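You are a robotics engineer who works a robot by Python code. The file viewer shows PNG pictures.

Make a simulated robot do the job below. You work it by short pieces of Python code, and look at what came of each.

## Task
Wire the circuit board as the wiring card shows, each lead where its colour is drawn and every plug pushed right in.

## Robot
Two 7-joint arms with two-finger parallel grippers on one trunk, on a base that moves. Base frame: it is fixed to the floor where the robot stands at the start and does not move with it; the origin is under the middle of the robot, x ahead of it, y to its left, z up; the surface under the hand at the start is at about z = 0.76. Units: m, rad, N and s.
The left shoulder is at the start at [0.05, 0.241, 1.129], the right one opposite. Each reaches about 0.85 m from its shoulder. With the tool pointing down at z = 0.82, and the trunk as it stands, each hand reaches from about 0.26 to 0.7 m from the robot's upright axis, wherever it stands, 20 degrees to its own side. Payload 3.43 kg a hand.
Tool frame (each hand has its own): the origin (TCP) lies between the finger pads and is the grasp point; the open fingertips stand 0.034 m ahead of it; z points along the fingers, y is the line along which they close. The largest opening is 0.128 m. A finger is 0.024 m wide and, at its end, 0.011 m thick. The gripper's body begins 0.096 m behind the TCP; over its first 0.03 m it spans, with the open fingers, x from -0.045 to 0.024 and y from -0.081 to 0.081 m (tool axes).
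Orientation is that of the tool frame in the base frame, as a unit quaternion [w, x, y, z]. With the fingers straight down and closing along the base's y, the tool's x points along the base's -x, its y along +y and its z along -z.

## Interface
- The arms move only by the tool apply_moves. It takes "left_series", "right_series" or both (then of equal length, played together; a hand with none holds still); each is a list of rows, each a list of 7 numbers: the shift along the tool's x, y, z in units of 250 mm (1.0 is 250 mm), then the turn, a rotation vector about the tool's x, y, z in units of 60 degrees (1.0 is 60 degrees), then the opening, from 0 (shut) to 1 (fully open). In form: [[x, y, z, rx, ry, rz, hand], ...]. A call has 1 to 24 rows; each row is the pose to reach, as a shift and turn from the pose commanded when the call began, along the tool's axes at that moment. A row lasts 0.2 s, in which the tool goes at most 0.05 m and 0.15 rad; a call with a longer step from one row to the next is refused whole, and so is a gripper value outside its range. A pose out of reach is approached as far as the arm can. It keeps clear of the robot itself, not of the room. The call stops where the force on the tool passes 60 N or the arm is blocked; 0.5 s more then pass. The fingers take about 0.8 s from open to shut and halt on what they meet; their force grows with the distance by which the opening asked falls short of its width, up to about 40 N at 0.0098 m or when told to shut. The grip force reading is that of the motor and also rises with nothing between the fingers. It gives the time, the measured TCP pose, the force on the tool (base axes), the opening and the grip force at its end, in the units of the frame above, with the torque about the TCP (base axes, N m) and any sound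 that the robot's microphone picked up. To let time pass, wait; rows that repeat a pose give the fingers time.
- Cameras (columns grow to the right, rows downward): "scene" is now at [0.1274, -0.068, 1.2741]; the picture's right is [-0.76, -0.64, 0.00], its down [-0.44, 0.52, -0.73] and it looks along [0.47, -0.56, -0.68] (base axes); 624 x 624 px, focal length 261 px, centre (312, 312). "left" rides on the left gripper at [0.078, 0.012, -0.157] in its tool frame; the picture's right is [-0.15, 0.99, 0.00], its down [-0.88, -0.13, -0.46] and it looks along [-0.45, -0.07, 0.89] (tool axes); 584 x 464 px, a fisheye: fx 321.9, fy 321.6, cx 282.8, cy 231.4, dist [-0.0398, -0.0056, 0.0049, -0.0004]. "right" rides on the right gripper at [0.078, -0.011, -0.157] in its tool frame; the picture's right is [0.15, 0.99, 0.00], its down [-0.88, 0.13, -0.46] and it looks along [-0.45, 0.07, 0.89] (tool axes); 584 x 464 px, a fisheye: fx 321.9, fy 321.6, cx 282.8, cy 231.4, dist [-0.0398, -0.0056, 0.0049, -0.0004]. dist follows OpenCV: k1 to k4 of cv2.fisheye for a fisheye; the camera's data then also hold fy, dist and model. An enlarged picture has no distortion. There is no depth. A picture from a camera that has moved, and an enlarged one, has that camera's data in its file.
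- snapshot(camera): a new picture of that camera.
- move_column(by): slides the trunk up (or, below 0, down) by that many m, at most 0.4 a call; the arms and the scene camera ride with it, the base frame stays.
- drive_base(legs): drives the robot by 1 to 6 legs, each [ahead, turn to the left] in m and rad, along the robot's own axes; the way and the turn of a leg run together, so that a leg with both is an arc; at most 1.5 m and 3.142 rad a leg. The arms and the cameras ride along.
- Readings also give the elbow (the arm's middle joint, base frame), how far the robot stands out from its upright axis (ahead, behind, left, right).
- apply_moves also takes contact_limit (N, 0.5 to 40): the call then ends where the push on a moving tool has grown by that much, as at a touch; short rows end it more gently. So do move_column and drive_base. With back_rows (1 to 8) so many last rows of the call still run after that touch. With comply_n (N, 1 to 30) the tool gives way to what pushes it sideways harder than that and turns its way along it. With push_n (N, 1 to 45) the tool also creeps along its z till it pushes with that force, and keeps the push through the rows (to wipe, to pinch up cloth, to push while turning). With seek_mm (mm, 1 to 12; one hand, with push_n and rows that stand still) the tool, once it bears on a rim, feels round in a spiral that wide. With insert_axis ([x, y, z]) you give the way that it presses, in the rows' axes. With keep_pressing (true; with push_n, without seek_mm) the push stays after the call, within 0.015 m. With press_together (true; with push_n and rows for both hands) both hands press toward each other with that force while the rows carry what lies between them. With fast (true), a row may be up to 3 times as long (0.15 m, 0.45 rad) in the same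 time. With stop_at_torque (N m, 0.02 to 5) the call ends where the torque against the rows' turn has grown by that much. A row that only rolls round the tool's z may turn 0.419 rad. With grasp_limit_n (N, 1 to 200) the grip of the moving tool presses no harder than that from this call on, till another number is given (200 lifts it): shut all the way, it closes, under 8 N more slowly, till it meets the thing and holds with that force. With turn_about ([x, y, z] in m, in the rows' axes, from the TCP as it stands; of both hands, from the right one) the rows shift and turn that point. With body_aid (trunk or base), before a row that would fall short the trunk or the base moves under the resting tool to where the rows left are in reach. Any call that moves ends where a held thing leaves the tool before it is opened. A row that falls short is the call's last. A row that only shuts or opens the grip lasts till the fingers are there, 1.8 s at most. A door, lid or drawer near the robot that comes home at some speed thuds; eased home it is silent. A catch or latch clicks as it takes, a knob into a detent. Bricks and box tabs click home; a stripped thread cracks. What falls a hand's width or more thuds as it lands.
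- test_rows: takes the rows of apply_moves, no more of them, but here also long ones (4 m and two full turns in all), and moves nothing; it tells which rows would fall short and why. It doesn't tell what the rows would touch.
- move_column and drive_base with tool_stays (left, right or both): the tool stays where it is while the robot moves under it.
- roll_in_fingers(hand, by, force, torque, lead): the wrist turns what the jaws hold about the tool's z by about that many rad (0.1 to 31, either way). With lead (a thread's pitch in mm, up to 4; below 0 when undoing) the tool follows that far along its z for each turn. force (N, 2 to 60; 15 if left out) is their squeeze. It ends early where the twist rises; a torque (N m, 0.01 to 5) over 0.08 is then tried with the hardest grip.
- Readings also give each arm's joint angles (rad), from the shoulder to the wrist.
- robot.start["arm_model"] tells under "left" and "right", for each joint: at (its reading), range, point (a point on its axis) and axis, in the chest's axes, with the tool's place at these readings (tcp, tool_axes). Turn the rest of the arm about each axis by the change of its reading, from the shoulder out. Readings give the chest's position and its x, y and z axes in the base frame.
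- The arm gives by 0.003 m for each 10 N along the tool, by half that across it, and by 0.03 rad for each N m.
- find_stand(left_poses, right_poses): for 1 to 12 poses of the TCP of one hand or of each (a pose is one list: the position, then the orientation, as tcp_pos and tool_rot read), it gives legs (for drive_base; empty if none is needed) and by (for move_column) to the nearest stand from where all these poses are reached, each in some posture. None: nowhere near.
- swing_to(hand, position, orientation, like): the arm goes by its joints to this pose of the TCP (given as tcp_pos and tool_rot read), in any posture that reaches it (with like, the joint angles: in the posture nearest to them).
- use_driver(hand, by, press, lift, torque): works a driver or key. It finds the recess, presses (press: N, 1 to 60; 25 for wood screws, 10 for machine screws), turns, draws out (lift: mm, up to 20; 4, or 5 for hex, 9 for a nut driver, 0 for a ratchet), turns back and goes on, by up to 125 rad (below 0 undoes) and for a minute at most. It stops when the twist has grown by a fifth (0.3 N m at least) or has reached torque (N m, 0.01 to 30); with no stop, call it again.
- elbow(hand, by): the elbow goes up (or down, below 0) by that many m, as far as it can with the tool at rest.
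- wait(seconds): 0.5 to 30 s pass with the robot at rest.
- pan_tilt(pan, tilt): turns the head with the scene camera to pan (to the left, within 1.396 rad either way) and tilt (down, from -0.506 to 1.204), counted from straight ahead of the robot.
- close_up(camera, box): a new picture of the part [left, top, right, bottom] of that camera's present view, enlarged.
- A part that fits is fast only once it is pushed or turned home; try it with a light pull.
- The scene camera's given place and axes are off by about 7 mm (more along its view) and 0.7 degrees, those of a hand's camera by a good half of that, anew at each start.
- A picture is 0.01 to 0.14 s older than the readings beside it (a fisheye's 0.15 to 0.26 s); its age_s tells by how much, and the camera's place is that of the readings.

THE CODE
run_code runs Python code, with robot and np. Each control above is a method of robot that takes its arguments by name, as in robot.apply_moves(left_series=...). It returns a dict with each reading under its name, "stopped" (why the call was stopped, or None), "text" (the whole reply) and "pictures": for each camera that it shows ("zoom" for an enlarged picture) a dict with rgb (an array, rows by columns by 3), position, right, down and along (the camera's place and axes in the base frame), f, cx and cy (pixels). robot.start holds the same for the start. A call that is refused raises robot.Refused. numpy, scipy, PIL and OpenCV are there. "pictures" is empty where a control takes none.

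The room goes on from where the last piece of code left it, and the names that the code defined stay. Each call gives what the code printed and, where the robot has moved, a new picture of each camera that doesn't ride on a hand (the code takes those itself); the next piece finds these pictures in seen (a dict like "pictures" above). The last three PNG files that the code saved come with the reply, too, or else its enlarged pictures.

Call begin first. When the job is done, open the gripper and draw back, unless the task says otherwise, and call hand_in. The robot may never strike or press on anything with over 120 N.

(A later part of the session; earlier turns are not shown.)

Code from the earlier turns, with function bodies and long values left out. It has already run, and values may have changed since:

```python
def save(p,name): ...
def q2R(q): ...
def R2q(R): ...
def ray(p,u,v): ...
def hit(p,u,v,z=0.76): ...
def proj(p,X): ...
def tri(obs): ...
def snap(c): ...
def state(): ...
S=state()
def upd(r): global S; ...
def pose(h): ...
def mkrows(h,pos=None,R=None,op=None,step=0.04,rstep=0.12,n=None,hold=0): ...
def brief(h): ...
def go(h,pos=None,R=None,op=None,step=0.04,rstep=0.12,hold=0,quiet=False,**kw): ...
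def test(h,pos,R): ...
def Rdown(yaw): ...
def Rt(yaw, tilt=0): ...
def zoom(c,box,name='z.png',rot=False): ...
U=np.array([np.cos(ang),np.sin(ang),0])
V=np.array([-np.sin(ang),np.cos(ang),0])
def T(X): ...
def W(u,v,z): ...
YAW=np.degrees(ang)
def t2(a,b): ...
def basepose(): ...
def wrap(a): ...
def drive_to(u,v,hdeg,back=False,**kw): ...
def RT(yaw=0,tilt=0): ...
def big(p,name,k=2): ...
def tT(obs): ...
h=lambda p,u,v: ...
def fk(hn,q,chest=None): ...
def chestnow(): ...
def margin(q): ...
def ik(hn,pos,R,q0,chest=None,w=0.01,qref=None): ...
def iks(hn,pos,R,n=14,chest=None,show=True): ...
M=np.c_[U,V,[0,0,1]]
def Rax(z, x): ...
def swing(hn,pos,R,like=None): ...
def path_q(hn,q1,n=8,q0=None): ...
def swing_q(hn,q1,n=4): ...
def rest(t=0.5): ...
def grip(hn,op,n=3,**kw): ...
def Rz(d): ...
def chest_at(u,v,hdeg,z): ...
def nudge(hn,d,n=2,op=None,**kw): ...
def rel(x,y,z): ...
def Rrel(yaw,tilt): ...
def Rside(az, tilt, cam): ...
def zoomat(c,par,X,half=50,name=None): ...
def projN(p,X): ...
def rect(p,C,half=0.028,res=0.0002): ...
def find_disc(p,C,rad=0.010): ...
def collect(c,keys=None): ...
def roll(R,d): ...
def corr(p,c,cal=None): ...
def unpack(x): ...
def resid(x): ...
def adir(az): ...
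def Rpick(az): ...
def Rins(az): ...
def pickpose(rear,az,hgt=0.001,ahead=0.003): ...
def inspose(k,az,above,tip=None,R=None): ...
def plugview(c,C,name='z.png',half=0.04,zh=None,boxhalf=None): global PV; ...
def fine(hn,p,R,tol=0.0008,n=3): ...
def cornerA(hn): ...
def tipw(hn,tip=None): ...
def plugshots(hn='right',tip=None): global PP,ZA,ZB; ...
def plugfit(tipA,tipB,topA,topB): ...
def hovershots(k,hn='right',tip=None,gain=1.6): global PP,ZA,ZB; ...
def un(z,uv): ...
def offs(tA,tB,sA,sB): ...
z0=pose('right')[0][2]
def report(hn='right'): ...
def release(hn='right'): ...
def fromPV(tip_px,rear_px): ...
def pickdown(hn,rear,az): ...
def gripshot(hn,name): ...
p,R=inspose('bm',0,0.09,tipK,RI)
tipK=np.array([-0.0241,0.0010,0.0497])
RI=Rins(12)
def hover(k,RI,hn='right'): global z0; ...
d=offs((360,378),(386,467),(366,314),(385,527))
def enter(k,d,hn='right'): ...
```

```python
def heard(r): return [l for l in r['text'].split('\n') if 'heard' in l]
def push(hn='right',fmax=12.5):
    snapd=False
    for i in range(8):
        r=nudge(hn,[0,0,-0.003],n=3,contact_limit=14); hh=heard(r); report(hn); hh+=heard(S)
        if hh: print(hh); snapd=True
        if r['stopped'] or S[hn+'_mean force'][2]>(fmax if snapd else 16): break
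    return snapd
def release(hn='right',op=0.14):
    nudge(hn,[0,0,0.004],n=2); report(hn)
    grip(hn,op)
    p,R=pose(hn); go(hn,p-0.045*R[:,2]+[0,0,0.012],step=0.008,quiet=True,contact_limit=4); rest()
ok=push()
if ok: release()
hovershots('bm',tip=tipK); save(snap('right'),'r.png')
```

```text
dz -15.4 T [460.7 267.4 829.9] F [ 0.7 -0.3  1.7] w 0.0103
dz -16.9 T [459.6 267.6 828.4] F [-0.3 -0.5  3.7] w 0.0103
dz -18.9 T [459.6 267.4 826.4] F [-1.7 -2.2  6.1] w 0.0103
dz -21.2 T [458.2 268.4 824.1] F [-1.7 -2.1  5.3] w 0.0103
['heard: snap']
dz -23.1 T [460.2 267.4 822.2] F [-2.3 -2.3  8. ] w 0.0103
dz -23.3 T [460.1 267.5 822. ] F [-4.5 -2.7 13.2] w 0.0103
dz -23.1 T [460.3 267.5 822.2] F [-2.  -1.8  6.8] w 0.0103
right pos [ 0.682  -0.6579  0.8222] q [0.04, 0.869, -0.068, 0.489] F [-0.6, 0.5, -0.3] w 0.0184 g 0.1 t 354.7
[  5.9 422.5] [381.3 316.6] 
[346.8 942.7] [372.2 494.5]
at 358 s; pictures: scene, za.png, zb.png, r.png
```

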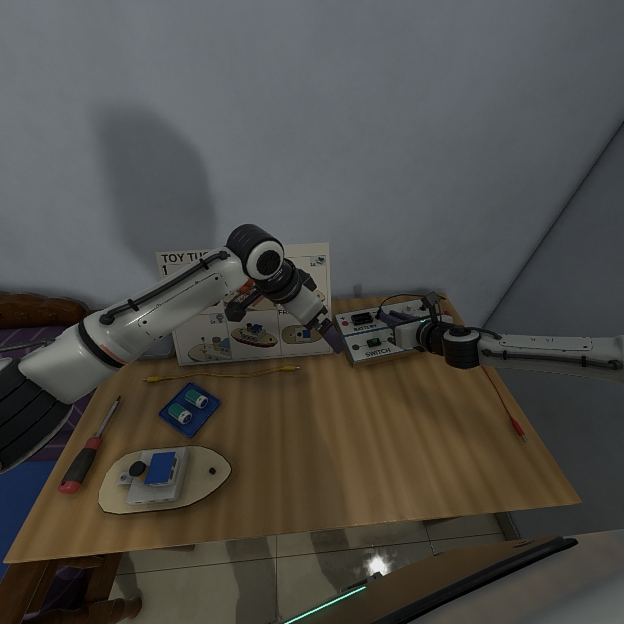

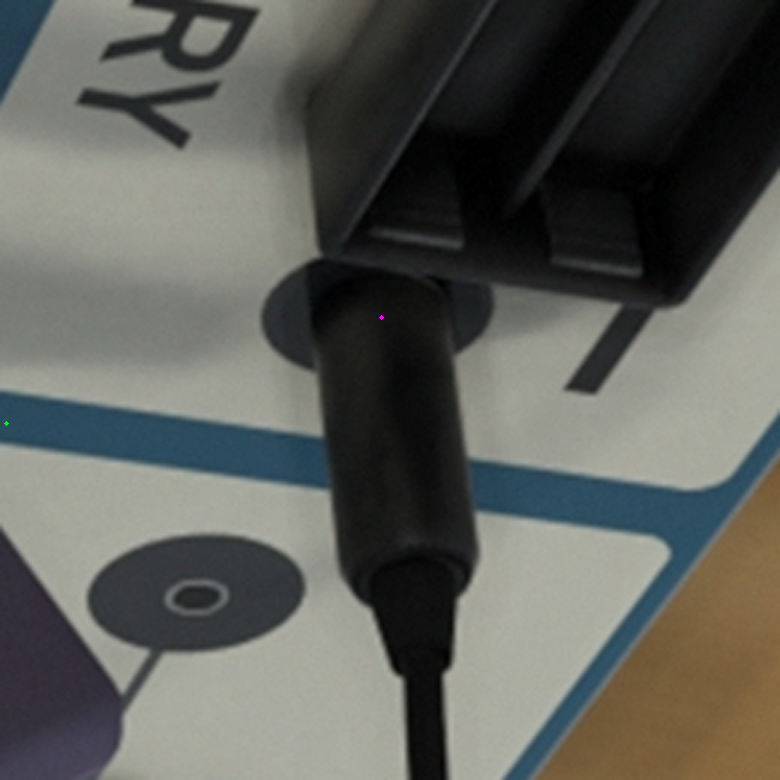

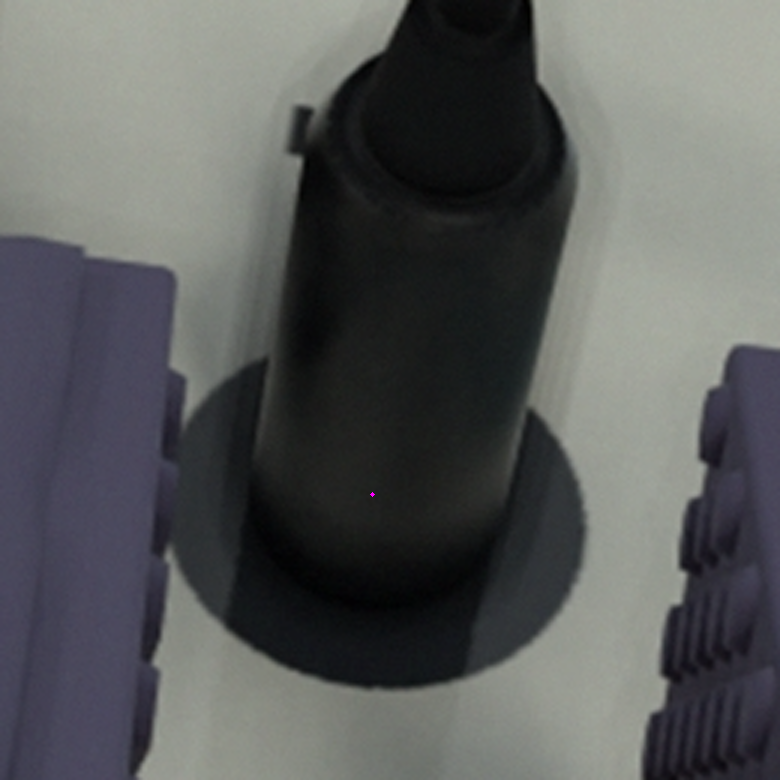

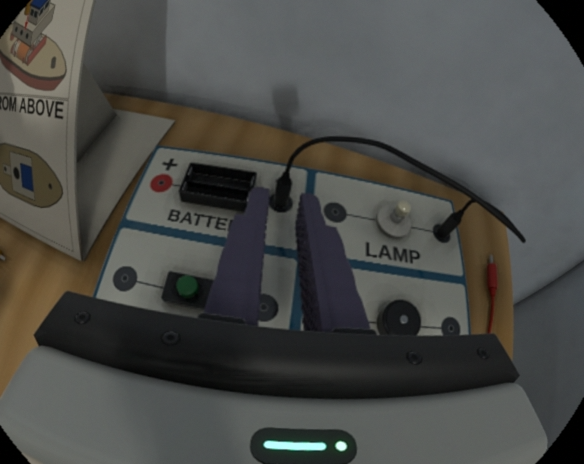

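```python
p,R=pose('right'); go('right',p-0.04*U+[0,0,0.06],quiet=True)
RHOME=(W(0.30,0.08,1.0),Rins(0)); go('right',*RHOME,quiet=True)
rear=W(0.349,0.555,0); az=-90
p,R=pickpose(rear,az,0.09)
test('left',p,R); go('left',p,R,op=0.3); rest(); print(S['left_joint angles'])
L6=snap('left'); big(L6,'l.png')
Z=plugview('left',W(0.349,0.54,0.766))
```

```text
every row is in reach
left pos [ 0.6825 -0.3443  0.8846] q [0.158, 0.791, 0.545, -0.228] F [-0.6, 0.1, 0.0] w 0.0377 g 0.1 t 362.1
[1.134, 0.04, -1.154, 0.824, 1.501, -1.299, -1.175]
at 363 s; pictures: scene, l.png, z.png
```

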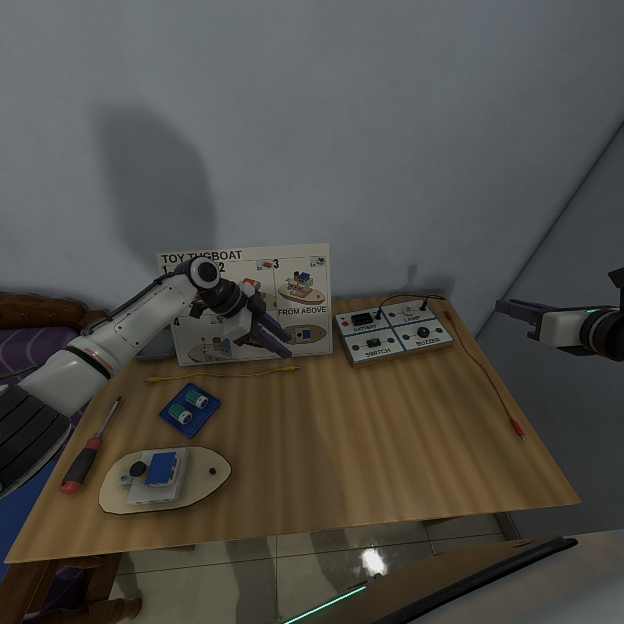

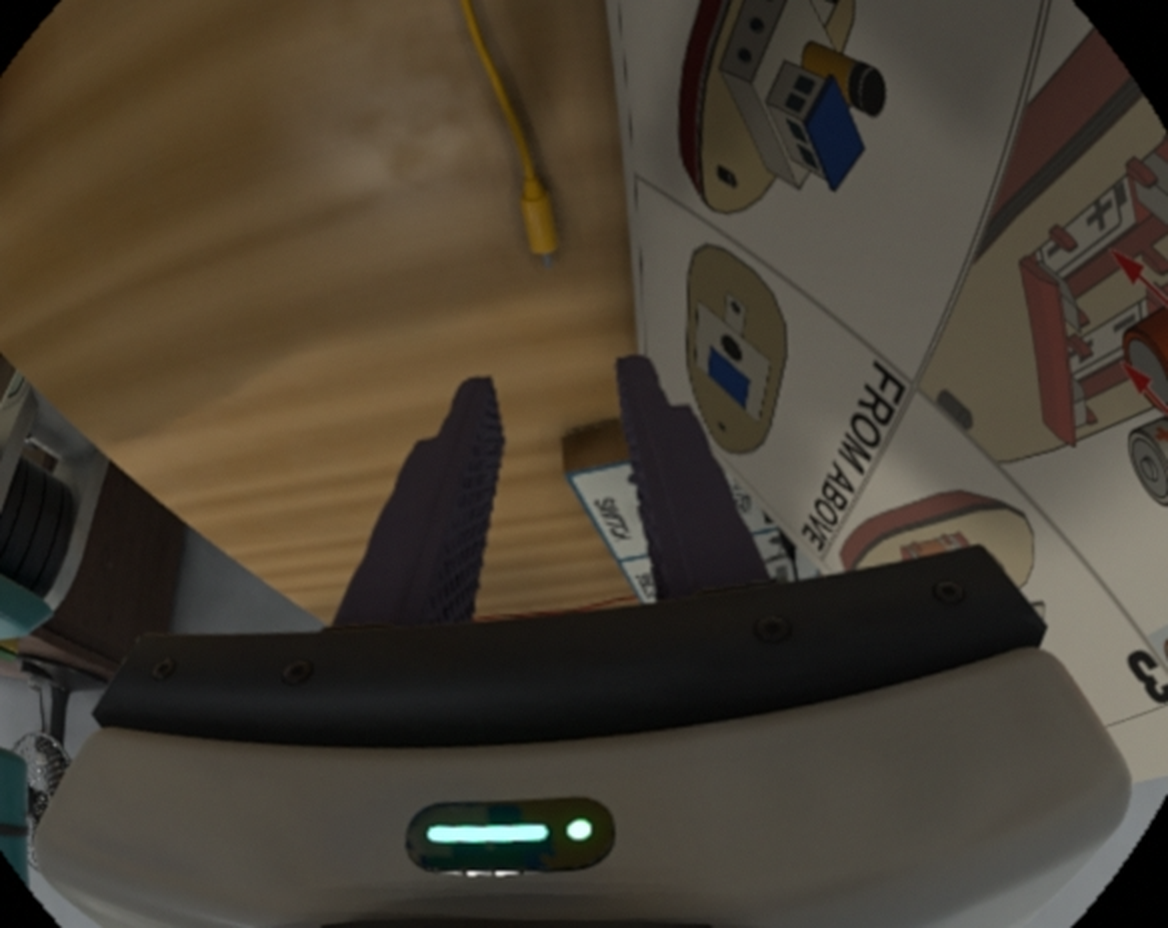

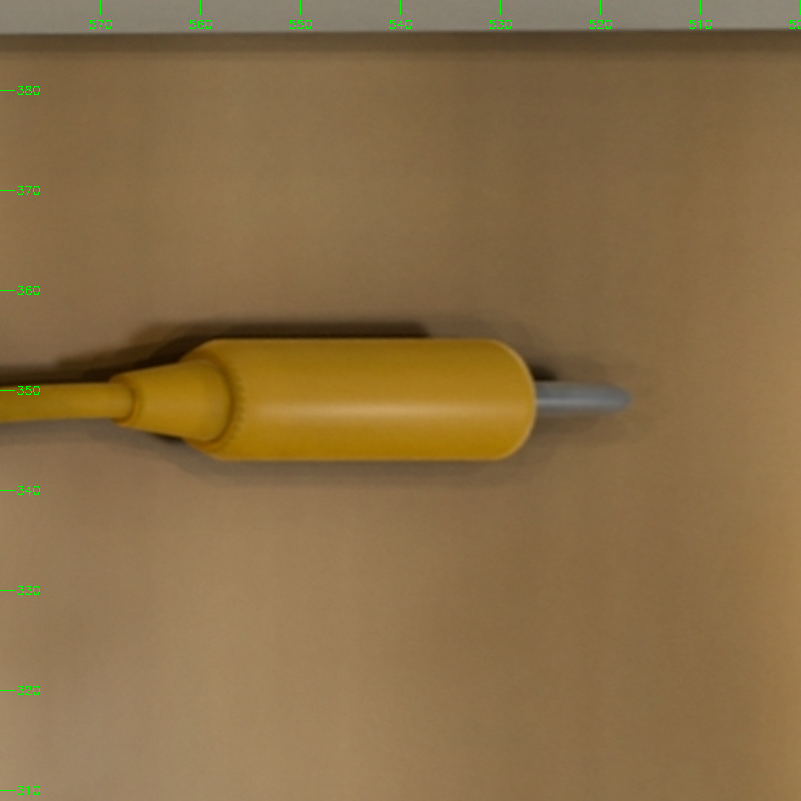

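```python
rear,az=fromPV((632,398),(207,400))
pickdown('left',rear-0.001*U,-82)
grip('left',0.0)
p,R=pose('left')
go('left',p+[0,0,0.08]-0.02*V,step=0.015,quiet=True)
go('left',W(0.345,0.50,1.00),step=0.02,quiet=True); rest()
save(snap('scene'),'s.png')
go('left',W(0.335,0.50,1.17),step=0.02); rest(); save(snap('left'),'l.png')
```

```text
rear [0.349  0.5593 0.766 ] az -89.7 len 0.0425
STOPPED: stopped in row 11 (left hand): the force on the tool changed by as much as was asked; the commanded pose now lies on the row's line, as far along as the tool got
[0.3476 0.5552 0.7599] [-0.25, 0.43, 0.28] [0.99, 0.012, -1.154, 0.721, 1.424, -1.11, -1.173]
left pos [ 0.6806 -0.3412  0.795 ] q [0.173, 0.749, 0.601, -0.218] F [1.0, -0.3, -0.5] w 0.01 g 40.1 t 369.2
left pos [ 0.6466 -0.3982  1.1697] q [0.172, 0.75, 0.601, -0.218] F [-1.0, -1.0, -0.3] w 0.01 g 39.9 t 375.5
at 376 s; pictures: scene, z.png, s.png, l.png
```

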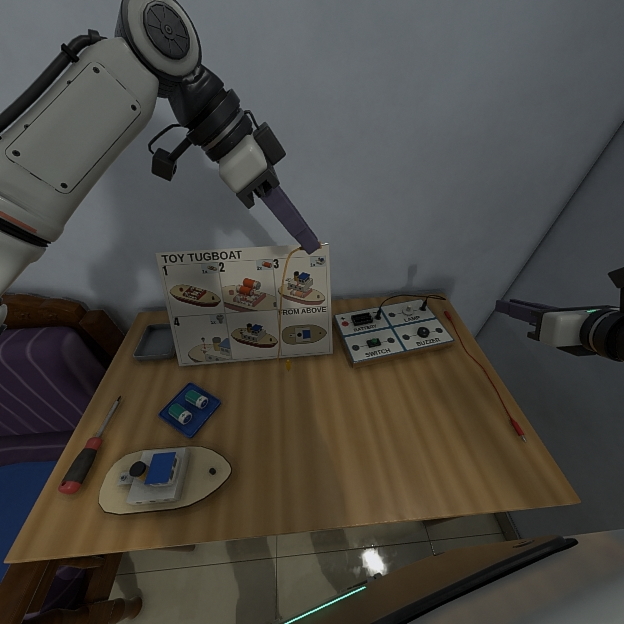

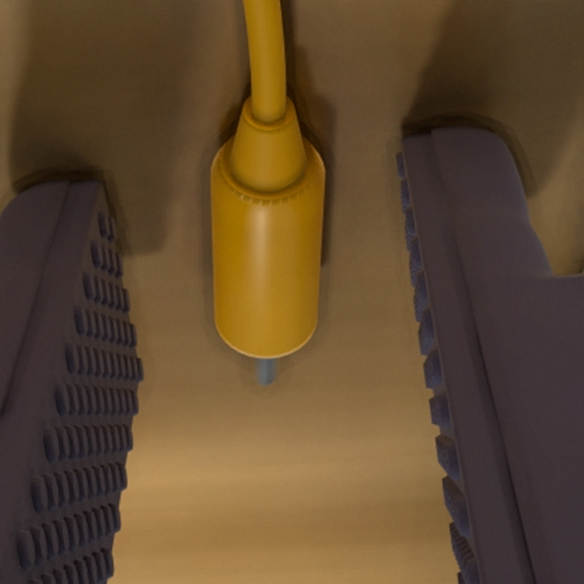

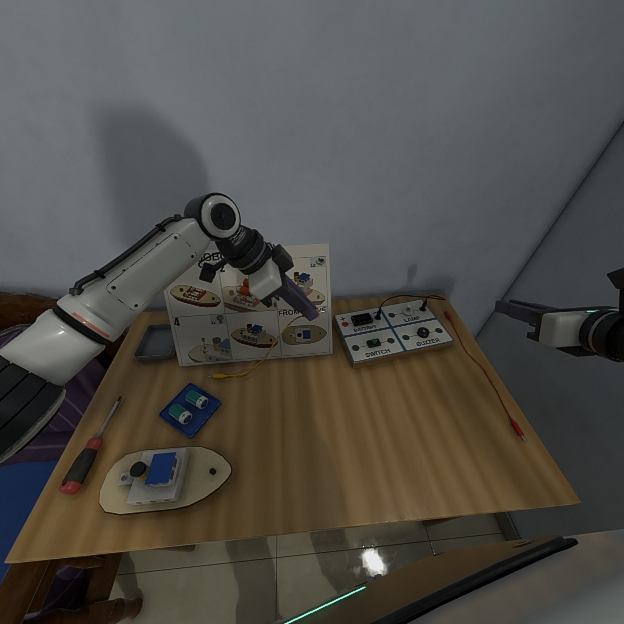

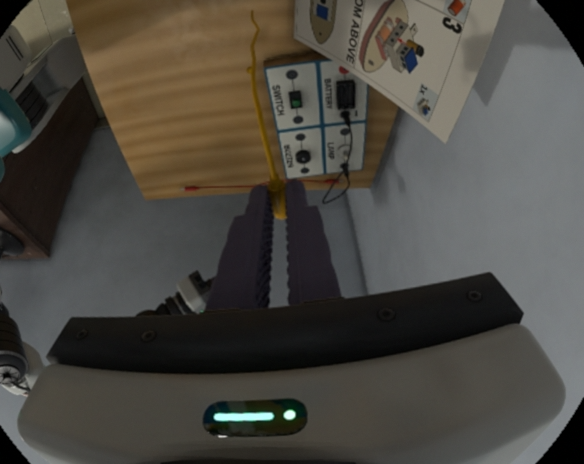

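```python
go('left',W(0.11,0.49,1.17),Rpick(-65),step=0.015,quiet=True); rest(2.0)
go('left',W(0.11,0.49,1.11),step=0.012,quiet=True)
save(snap('scene'),'s.png')
go('left',W(0.18,0.42,0.98),Rpick(-50),step=0.015,quiet=True)
p,R=pickpose(W(0.25,0.34,0),-35,0.03); test('left',p,R)
go('left',p,R,step=0.015); rest(); print(S['left_joint angles'])
save(snap('left'),'l.png')
```

```text
left hand would fall short: row 6 (row 6: the arm would meet the robot's body; short by 0.019 m and 0.035 rad; the last pose is in reach with the trunk moved by -0.1 m; with body_aid the robot looks for a place from which the rows are in reach)
left pos [ 0.5065 -0.5019  0.8402] q [0.239, 0.462, 0.844, -0.133] F [0.6, 0.4, -0.6] w 0.0099 g 40.4 t 392.8
  off by 0.018
, -1.265]
right_elbow: [0.033, -0.7195, 1.3043]
left joints allow a turn about the tool's z of: [1.222, 0.0]
trunk travel left (down, up): [-0.4, 0.001]
robot x, y, heading: [0.1474, -0.1995, -0.141]
stands out: [0.431, 0.28, 0.303, 0.583]
chest position: [0.1506, -0.2007, 1.2275]
chest axes: [[0.9898, -0.1424, 0.0], [0.1424, 0.9898, -0.0001], [0.0001, 0.0001, 1.0]]
head pan, tilt: [-0.302, 0.799]
[0.962, -0.248, -1.576, 1.297, 0.586, -1.134, 0.782]
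at 393 s; pictures: scene, s.png, l.png
```

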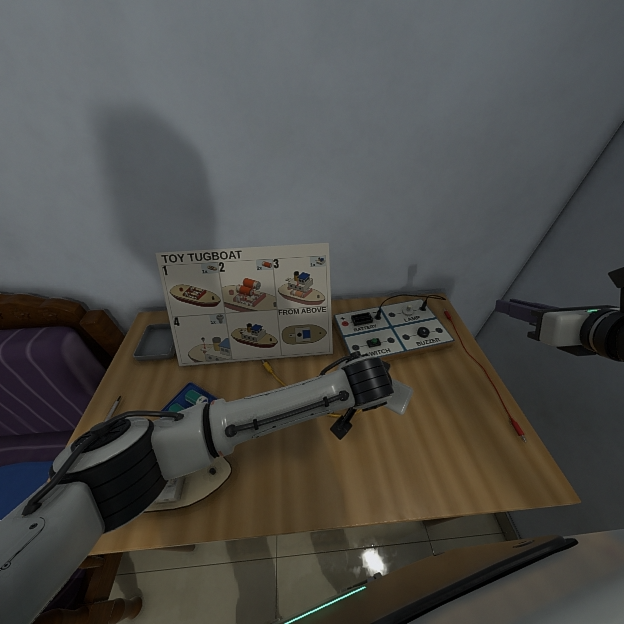

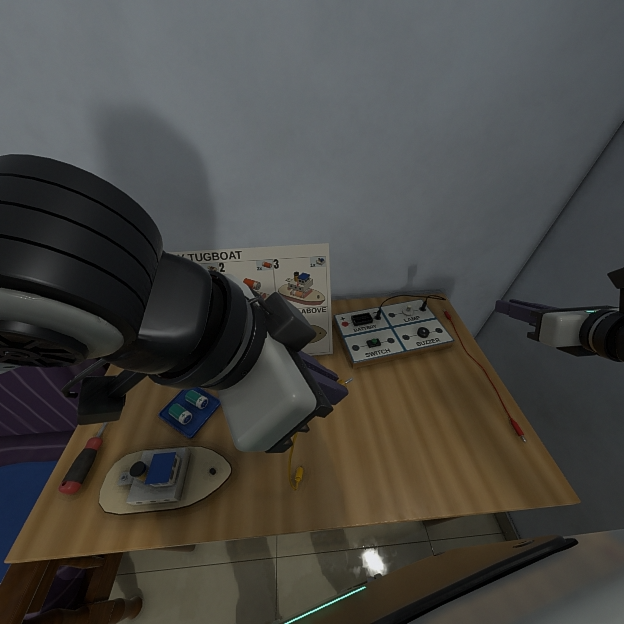

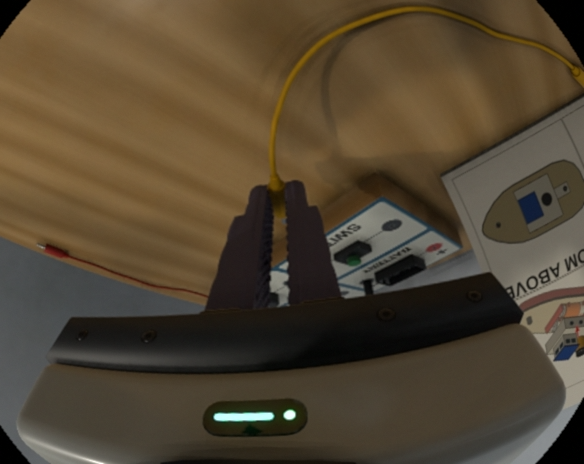

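```python
p,R=pickpose(W(0.085,0.41,0),-120,0.02); test('left',p,R)
go('left',p,R,step=0.012,rstep=0.08); rest(); print(S['left_joint angles'],cornerA('left'))
save(snap('left'),'l.png')
```

```text
every row is in reach
left pos [ 0.3828 -0.389   0.8152] q [0.088, 0.906, 0.322, -0.259] F [0.2, -0.5, 0.0] w 0.0099 g 40.1 t 397.6
[1.075, 0.035, -1.719, 1.513, 1.515, -1.018, -0.909] [0.0823 0.4067 0.7811]
at 398 s; pictures: scene, l.png
```

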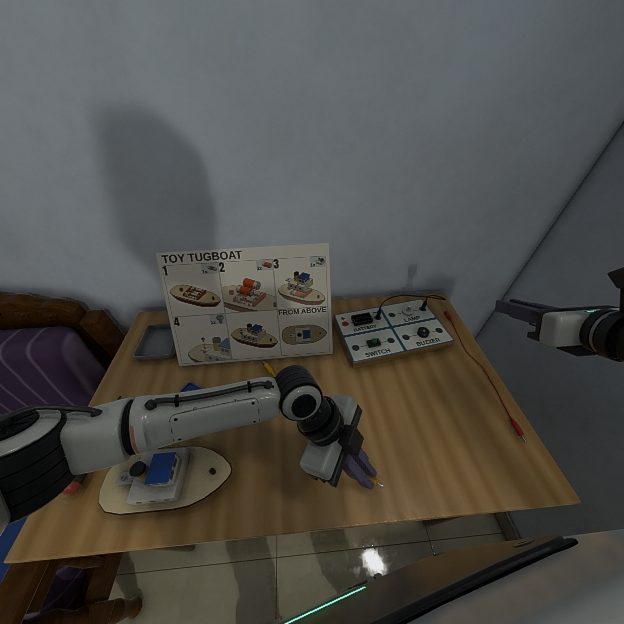

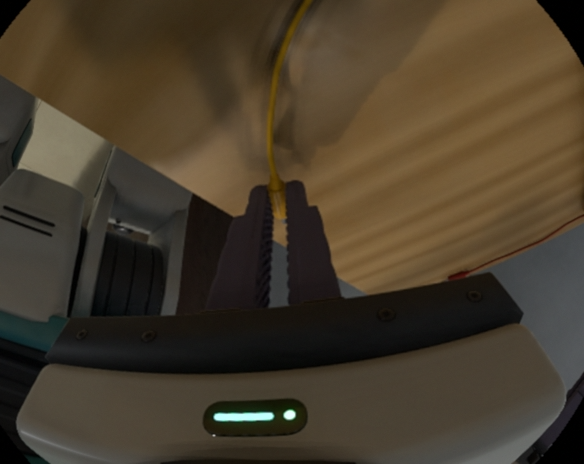

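```python
p,R=pickpose(W(0.075,0.31,0),-115,0.015); test('left',p,R)
go('left',p,R,step=0.01,rstep=0.08); rest(); print(S['left_joint angles'],cornerA('left'))
r=nudge('left',[0,0,-0.02],n=10,contact_limit=3); rest(); print(cornerA('left'))
grip('left',0.16);grip('left',0.3)
go('left',pose('left')[0]+[0,0,0.08],step=0.015,quiet=True)
go('left',W(0.15,0.72,1.05),RT(-50,30),op=1.0)
save(snap('left'),'l.png')
```

```text
every row is in reach
left pos [ 0.3399 -0.4783  0.8113] q [0.104, 0.891, 0.362, -0.255] F [0.3, -0.7, 0.2] w 0.0099 g 40.0 t 400.5
[1.016, -0.248, -1.744, 1.276, 1.436, -0.967, -0.757] [0.0731 0.307  0.7762]
STOPPED: stopped in row 10 (left hand): the force on the tool changed by as much as was asked; the commanded pose now lies on the row's line, as far along as the tool got
[0.0734 0.3078 0.7592]
left pos [ 0.3402 -0.4762  0.795 ] q [0.104, 0.89, 0.363, -0.255] F [0.9, 0.3, 3.2] w 0.0208 g 0.0 t 405.9
left pos [ 0.3399 -0.4781  0.7959] q [0.105, 0.891, 0.362, -0.254] F [1.5, -0.2, 2.5] w 0.0388 g 0.2 t 407.7
left pos [ 0.5528 -0.1254  1.05  ] q [0.211, 0.56, 0.786, -0.152] F [0.7, -0.2, 0.2] w 0.1273 g 0.0 t 412.3
at 412 s; pictures: scene, l.png
```

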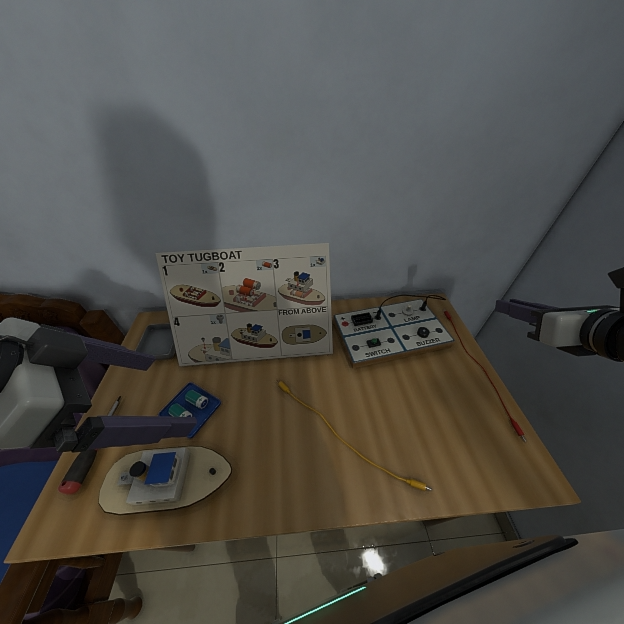

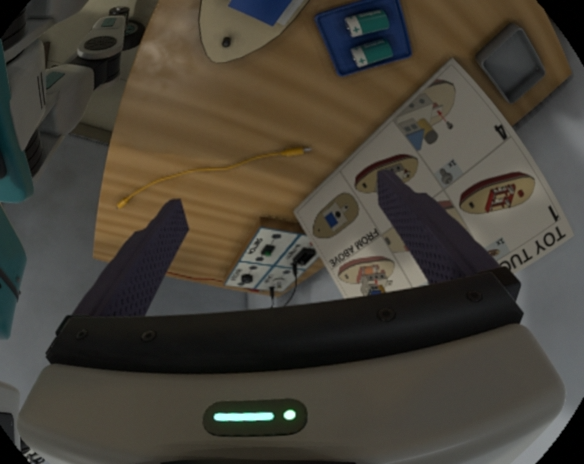

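```python
L7=corr(snap('left'),'left')
t=hit(L7,312,150,0.766); r_=hit(L7,284,153,0.766); dd=M.T@(t-r_); az=np.degrees(np.arctan2(dd[1],dd[0])); print(T(t),T(r_),az)
rear=t-0.0425*adir(az)
p,R=pickpose(rear,az,0.09)
go('right',W(0.25,0.25,1.0),roll(Rt(YAW+15,45),90),quiet=True); print(S['right_joint angles'])
test('right',p,R); go('right',p,R,op=0.3); rest(); print(S['right_joint angles'])
Z=plugview('right',rear+adir(az)*0.015)
```

```text
[0.3239 0.5809 0.766 ] [0.2877 0.5526 0.766 ] 37.992438339268965
[0.051, 2.131, -0.749, 2.513, -0.115, -0.539, -2.384]
right hand would fall short: row 4, 5, 6 (row 4: joint 2, 7 at its end (1 is at the shoulder); short by 0.043 m and 0.262 rad; another posture of the arm reaches the last pose; with body_aid the robot looks for a place from which the rows are in reach)
right pos [ 0.5535 -0.4678  0.9349] q [0.315, 0.311, 0.874, 0.2] F [-0.2, -0.1, -0.1] w 0.0382 g 0.1 t 418.4
  off by 0.1606
 end (1 is at the shoulder); short by 0.012 m and 0.07 rad)
right joints allow a turn about the tool's z of: [6.283, 0.0]
trunk travel left (down, up): [-0.4, 0.001]
robot x, y, heading: [0.1474, -0.1995, -0.141]
stands out: [0.476, 0.28, 0.568, 0.475]
chest position: [0.1499, -0.2, 1.2286]
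chest axes: [[0.9898, -0.1424, 0.0], [0.1424, 0.9898, 0.0], [0.0, 0.0, 1.0]]
head pan, tilt: [-0.302, 0.799]
[-0.93, 2.566, 0.173, 2.37, -0.126, -0.74, -2.995]
at 419 s; pictures: scene, z.png
```

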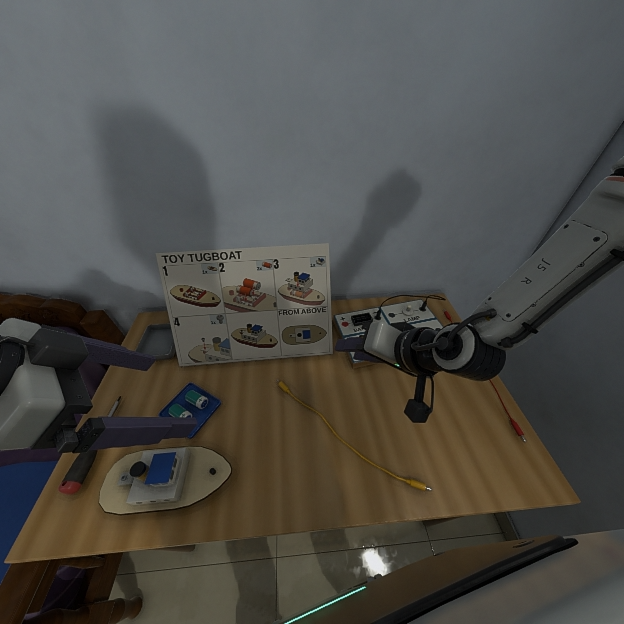

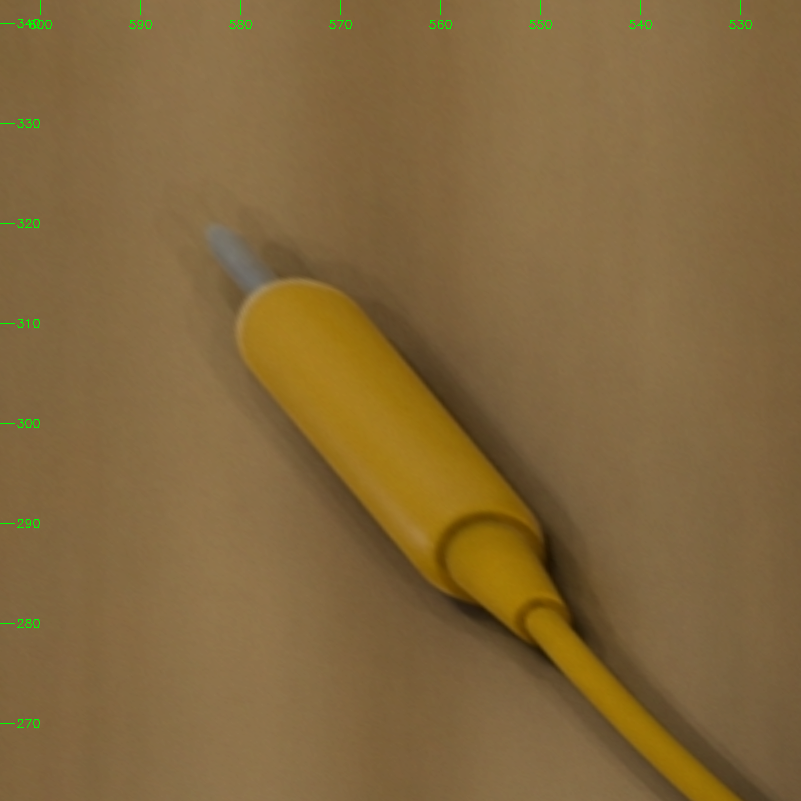

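```python
_go=go
def go(h,pos=None,R=None,op=None,check=True,**kw):
    if check:
        t=robot.test_rows(**{h+'_series':mkrows(h,pos,R,n=8)})['text']
        if 'fall short' in t: raise RuntimeError(t)
    return _go(h,pos,R,op,**kw)
rear,az=fromPV((208,226),(488,556))
pm,Rm_=W(0.24,0.30,1.0),Rpick(20)
qn,e=ik('right',pm,Rm_,np.array([0.8,1.2,-1.2,2.2,0.4,-1.5,0.6]),qref=np.array([0.9,1.0,-1.2,2.2,0.4,-1.5,0.6])); print(qn,e); path_q('right',qn,8)
```

```text
rear [0.2867 0.5552 0.766 ] az 40.3 len 0.0433
[ 0.9773  1.5438 -1.1049  2.5133  1.0165 -1.1528  0.9476] 0.02143952969780459
0.0 tcp [0.27 0.4  0.93] wrist [0.14 0.31 1.1 ] elbow [0.15 0.17 1.37]
0.12 tcp [0.32 0.31 0.98] wrist [0.15 0.27 1.14] elbow [0.11 0.12 1.4 ]
0.25 tcp [0.34 0.24 1.02] wrist [0.15 0.24 1.16] elbow [0.06 0.08 1.41]
0.38 tcp [0.33 0.18 1.04] wrist [0.14 0.21 1.18] elbow [0.01 0.04 1.39]
0.5 tcp [0.31 0.15 1.04] wrist [0.13 0.2  1.19] elbow [-0.02  0.01  1.37]
0.62 tcp [0.29 0.16 1.02] wrist [0.12 0.2  1.19] elbow [-0.04 -0.01  1.33]
0.75 tcp [0.27 0.19 1.01] wrist [0.12 0.21 1.19] elbow [-0.05 -0.02  1.28]
0.88 tcp [0.26 0.24 1.  ] wrist [0.12 0.23 1.19] elbow [-0.03 -0.02  1.25]
1.0 tcp [0.24 0.3  1.  ] wrist [0.13 0.26 1.2 ] elbow [-0.   -0.01  1.22]
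at 419 s; pictures: none, as the robot has not moved
```

```python
pm,Rm_=pickpose(rear,az,0.16)
qn,e=ik('right',pm,Rm_,np.array([1.2,0.6,-1.5,1.8,0.6,-1.3,0.6]),qref=np.array([1.2,0.6,-1.5,1.8,0.6,-1.3,0.6])); print(qn,e); path_q('right',qn,8)
print(T(pose('left')[0]))
```

```text
[ 1.1408  0.6259 -1.3412  2.0494  0.8165 -1.3418  0.9005] 1.9759850656236747e-05
0.0 tcp [0.27 0.4  0.93] wrist [0.14 0.31 1.1 ] elbow [0.15 0.17 1.37]
0.12 tcp [0.35 0.28 0.99] wrist [0.16 0.25 1.13] elbow [0.09 0.09 1.38]
0.25 tcp [0.36 0.18 1.02] wrist [0.16 0.2  1.14] elbow [0.04 0.03 1.36]
0.38 tcp [0.35 0.12 1.  ] wrist [0.16 0.18 1.13] elbow [-0.  -0.   1.3]
0.5 tcp [0.34 0.14 0.95] wrist [0.17 0.19 1.11] elbow [-0.01 -0.02  1.23]
0.62 tcp [0.34 0.21 0.91] wrist [0.19 0.23 1.09] elbow [ 0.01 -0.    1.16]
0.75 tcp [0.34 0.33 0.9 ] wrist [0.2  0.3  1.09] elbow [0.06 0.04 1.11]
0.88 tcp [0.32 0.45 0.92] wrist [0.21 0.39 1.12] elbow [0.12 0.1  1.1 ]
1.0 tcp [0.28 0.55 0.96] wrist [0.19 0.47 1.16] elbow [0.17 0.17 1.12]
[0.1503 0.7194 1.05  ]
at 419 s; pictures: none, as the robot has not moved
```

```python
swing('right',pm,Rm_,qn)
p,R=pickpose(rear,az,0.07); go('right',p,R,op=0.3,step=0.025); rest()
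Z=plugview('right',rear+adir(az)*0.015)
```

```text
Traceback (most recent call last):
  File "code80", line 1, in <module>
    swing('right',pm,Rm_,qn)
    ~~~~~^^^^^^^^^^^^^^^^^^^
  File "code20", line 3, in swing
    r=upd(robot.swing_to(hand=hn,position=[float(x) for x in pos],orientation=R2q(R),**kw)); brief(hn); print(S[hn+'_joint angles']); return r
          ~~~~~~~~~~~~~~^^^^^^^^^^^^^^^^^^^^^^^^^^^^^^^^^^^^^^^^^^^^^^^^^^^^^^^^^^^^^^^^^^
Refused: it found no way there; nothing moved
at 419 s; pictures: scene
```

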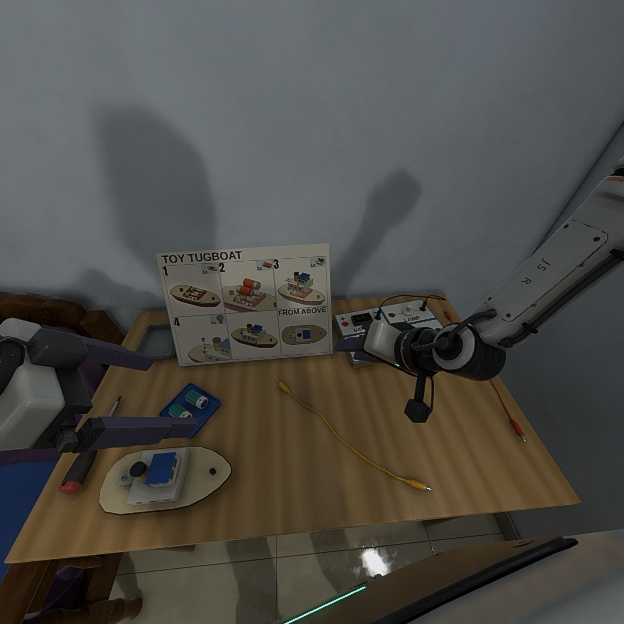

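```python
swing_q('right',qn,4)
p,R=pickpose(rear,az,0.07); go('right',p,R,op=0.3,step=0.025); rest(); print(S['right_joint angles'])
Z=plugview('right',rear+adir(az)*0.015)
```

```text
right pos [ 0.5581 -0.7091  1.0169] q [0.338, 0.84, 0.248, 0.346] F [-0.8, -0.5, 0.5] w 0.0382 g 0.0 t 420.7
[-0.421, 2.098, -0.204, 2.29, 0.11, -0.892, -2.0]
right pos [ 0.5229 -0.7384  0.9501] q [0.042, 0.776, -0.478, 0.411] F [0.0, -0.5, 0.0] w 0.0382 g 0.2 t 422.4
[0.0, 1.607, -0.492, 2.208, 0.337, -1.03, -1.026]
right pos [ 0.5898 -0.5603  0.903 ] q [0.243, -0.431, 0.849, -0.185] F [0.0, 0.2, -0.3] w 0.0382 g 0.0 t 424.1
[0.6, 1.105, -0.935, 2.128, 0.578, -1.197, -0.082]
right pos [ 0.6185 -0.329   0.9572] q [0.271, -0.162, 0.948, 0.046] F [0.2, -0.1, 0.3] w 0.0382 g 0.0 t 425.8
[1.103, 0.613, -1.293, 2.049, 0.805, -1.377, 0.881]
right pos [ 0.6199 -0.3292  0.8659] q [0.27, -0.163, 0.948, 0.046] F [-0.7, -0.3, -0.8] w 0.0382 g 0.1 t 427.0
[0.955, 0.6, -1.395, 1.927, 0.616, -1.192, 0.881]
at 428 s; pictures: scene, z.png
```

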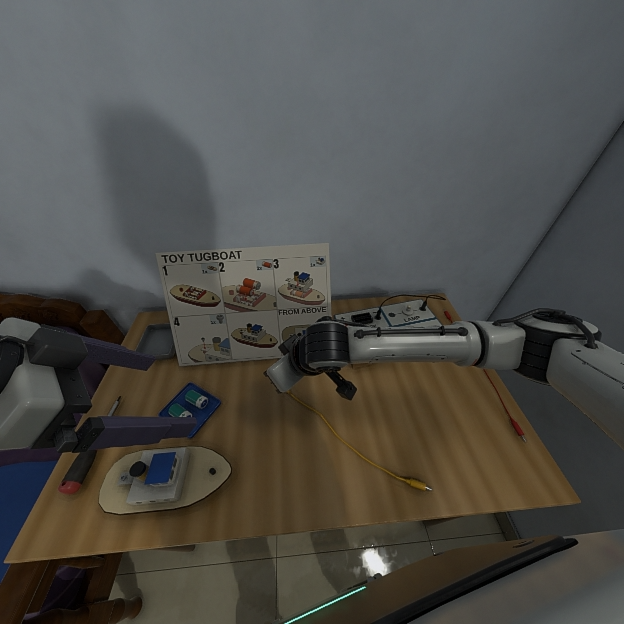

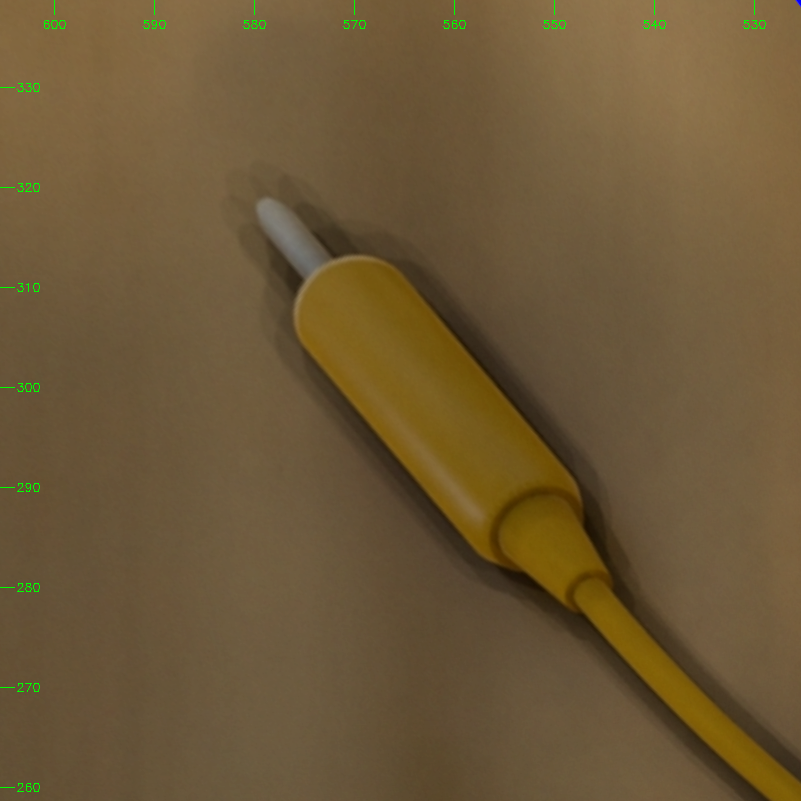

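```python
rear,az=fromPV((259,199),(535,530))
pickdown('right',rear,az)
grip('right',0.0)
p,R=pose('right'); go('right',p+[0,0,0.05],step=0.012,quiet=True); rest(); gripshot('right','z2.png')
go('right',W(0.28,0.42,0.89),step=0.02,quiet=True)
RI=Rins(9)
go('right',W(0.37,0.24,0.90),RI,step=0.02,rstep=0.1); rest(); print(S['right_joint angles'])
save(snap('right'),'r.png')
```

```text
rear [0.2857 0.5519 0.766 ] az 39.8 len 0.0431
STOPPED: stopped in row 11 (right hand): the force on the tool changed by as much as was asked; the commanded pose now lies on the row's line, as far along as the tool got
[0.2898 0.5557 0.7605] [-0.38, -0.1, 0.23] [0.84, 0.576, -1.45, 1.789, 0.478, -1.033, 0.901]
right pos [ 0.6175 -0.3309  0.7957] q [0.275, -0.158, 0.947, 0.048] F [0.1, 0.3, 0.1] w 0.01 g 39.8 t 433.9
right pos [ 0.5883 -0.6513  0.899 ] q [0.05, 0.87, -0.092, 0.482] F [0.2, -0.3, -0.8] w 0.0099 g 39.9 t 444.3
[1.189, 1.384, -1.906, 2.07, -0.218, -0.752, -1.304]
at 445 s; pictures: scene, z.png, z2.png, r.png
```

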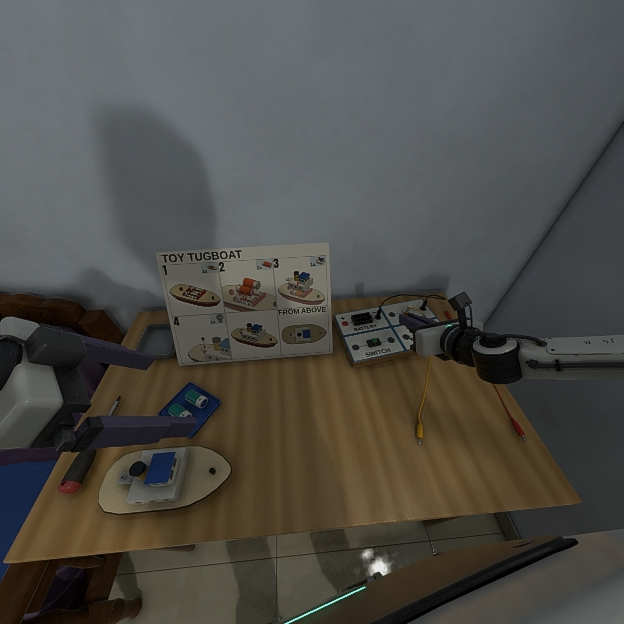

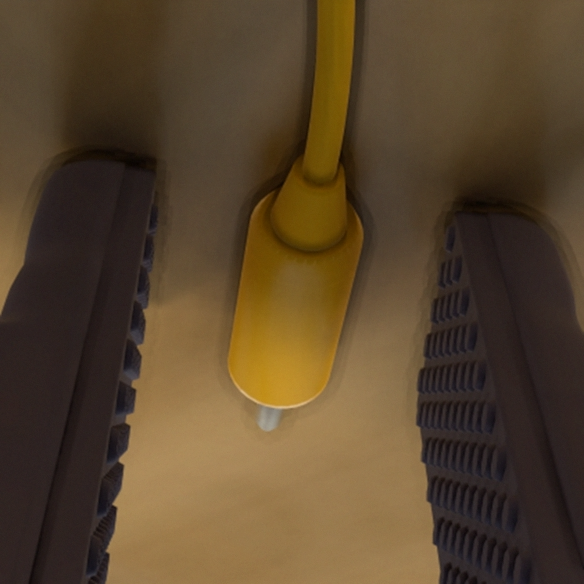

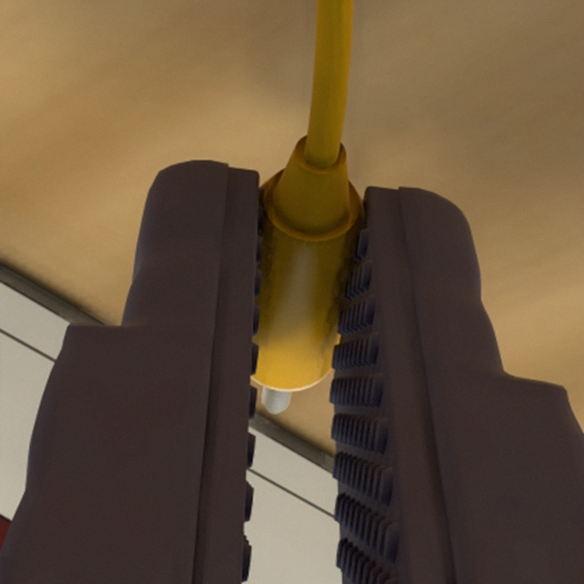

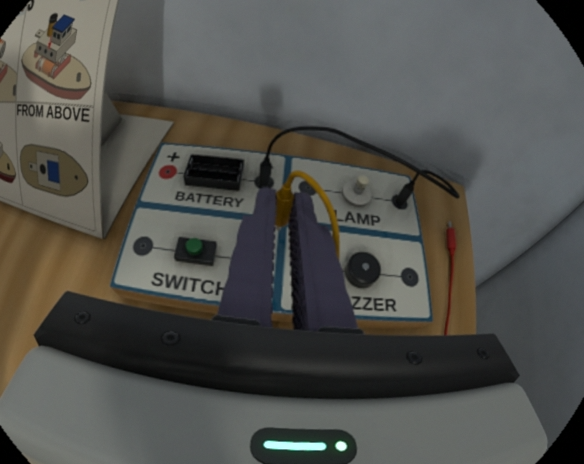

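```python
go('left',W(0.33,0.47,0.96),RT(-58,27),quiet=True); print(S['left_joint angles'])
p,R=inspose('ll',0,0.03,tipK,RI); go('right',p-0.03*U,R,step=0.015,quiet=True)
def hover(k,RI,hn='right',h0=0.025):
    global z0
    p,R=inspose(k,0,h0,tipK,RI); go(hn,p,R,step=0.01,quiet=True); rest()
    p,R=inspose(k,0,0.006,tipK,RI); go(hn,p,R,step=0.005,contact_limit=3,quiet=True); rest(); print(S[hn+'_joint angles'])
    z0=pose(hn)[0][2]; hovershots(k,hn,tipK)
hover('ll',RI)
```

```text
[1.356, 0.014, -1.466, 1.25, 1.346, -1.127, -0.012]
[1.1, 1.133, -1.829, 1.583, -0.293, -0.527, -1.164]
[388.3 381.4] [382.2 317. ] 
[390.8 407. ] [370.2 490.9]
at 457 s; pictures: scene, za.png, zb.png
```

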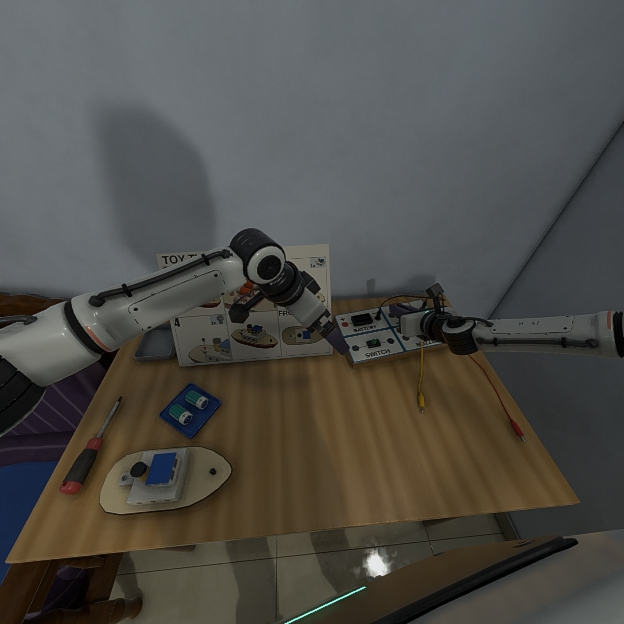

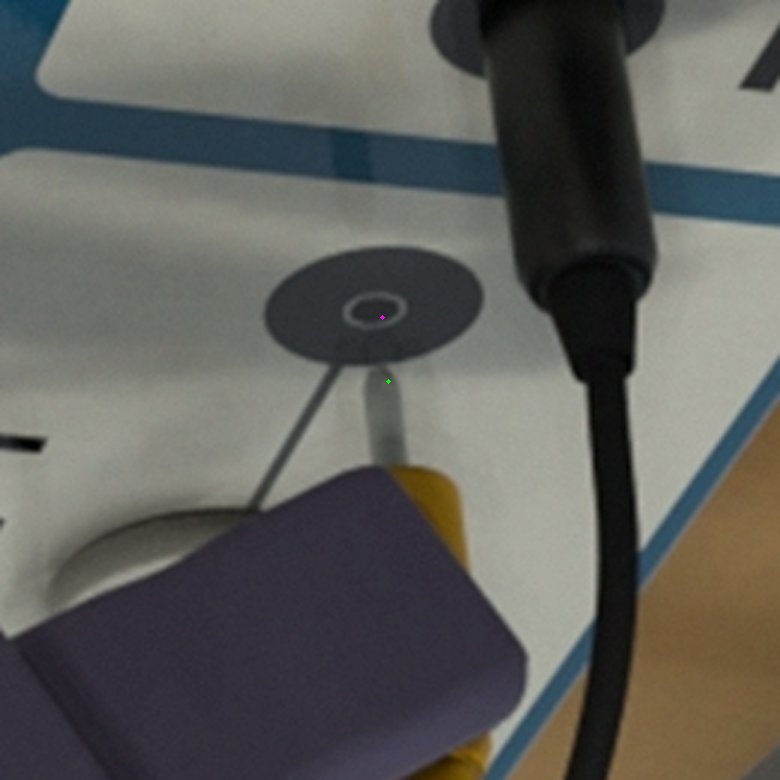

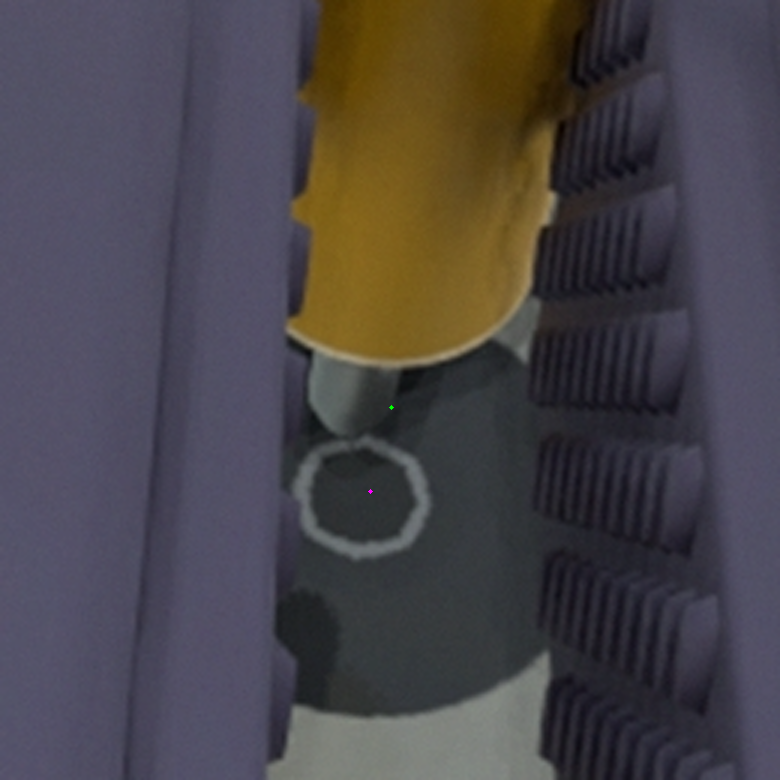

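```python
d=offs((380,367),(347,427),(375,310),(362,497))
enter('ll',d)
```

```text
socket-tip (u,v,z) mm [ 1.12 -1.15 -7.1 ] res [array([0.4, 0.3]), array([-0.1,  1.3])] [array([0.9, 0.6]), array([-0.3,  2.5])] socket [0.494  0.2286 0.7915] tip tool [-0.025  -0.0007  0.0488]
dz -4.0 T [466.3 223.2 841.4] F [-0.3  0.   0.1] w 0.0099
dz -11.4 T [466.1 224.2 834. ] F [-1.   1.   1.4] w 0.0099
[384.6 284.9] [382.5 318.9] 
[377.2 539.7] [369.4 500.7]
at 464 s; pictures: scene, za.png, zb.png
```

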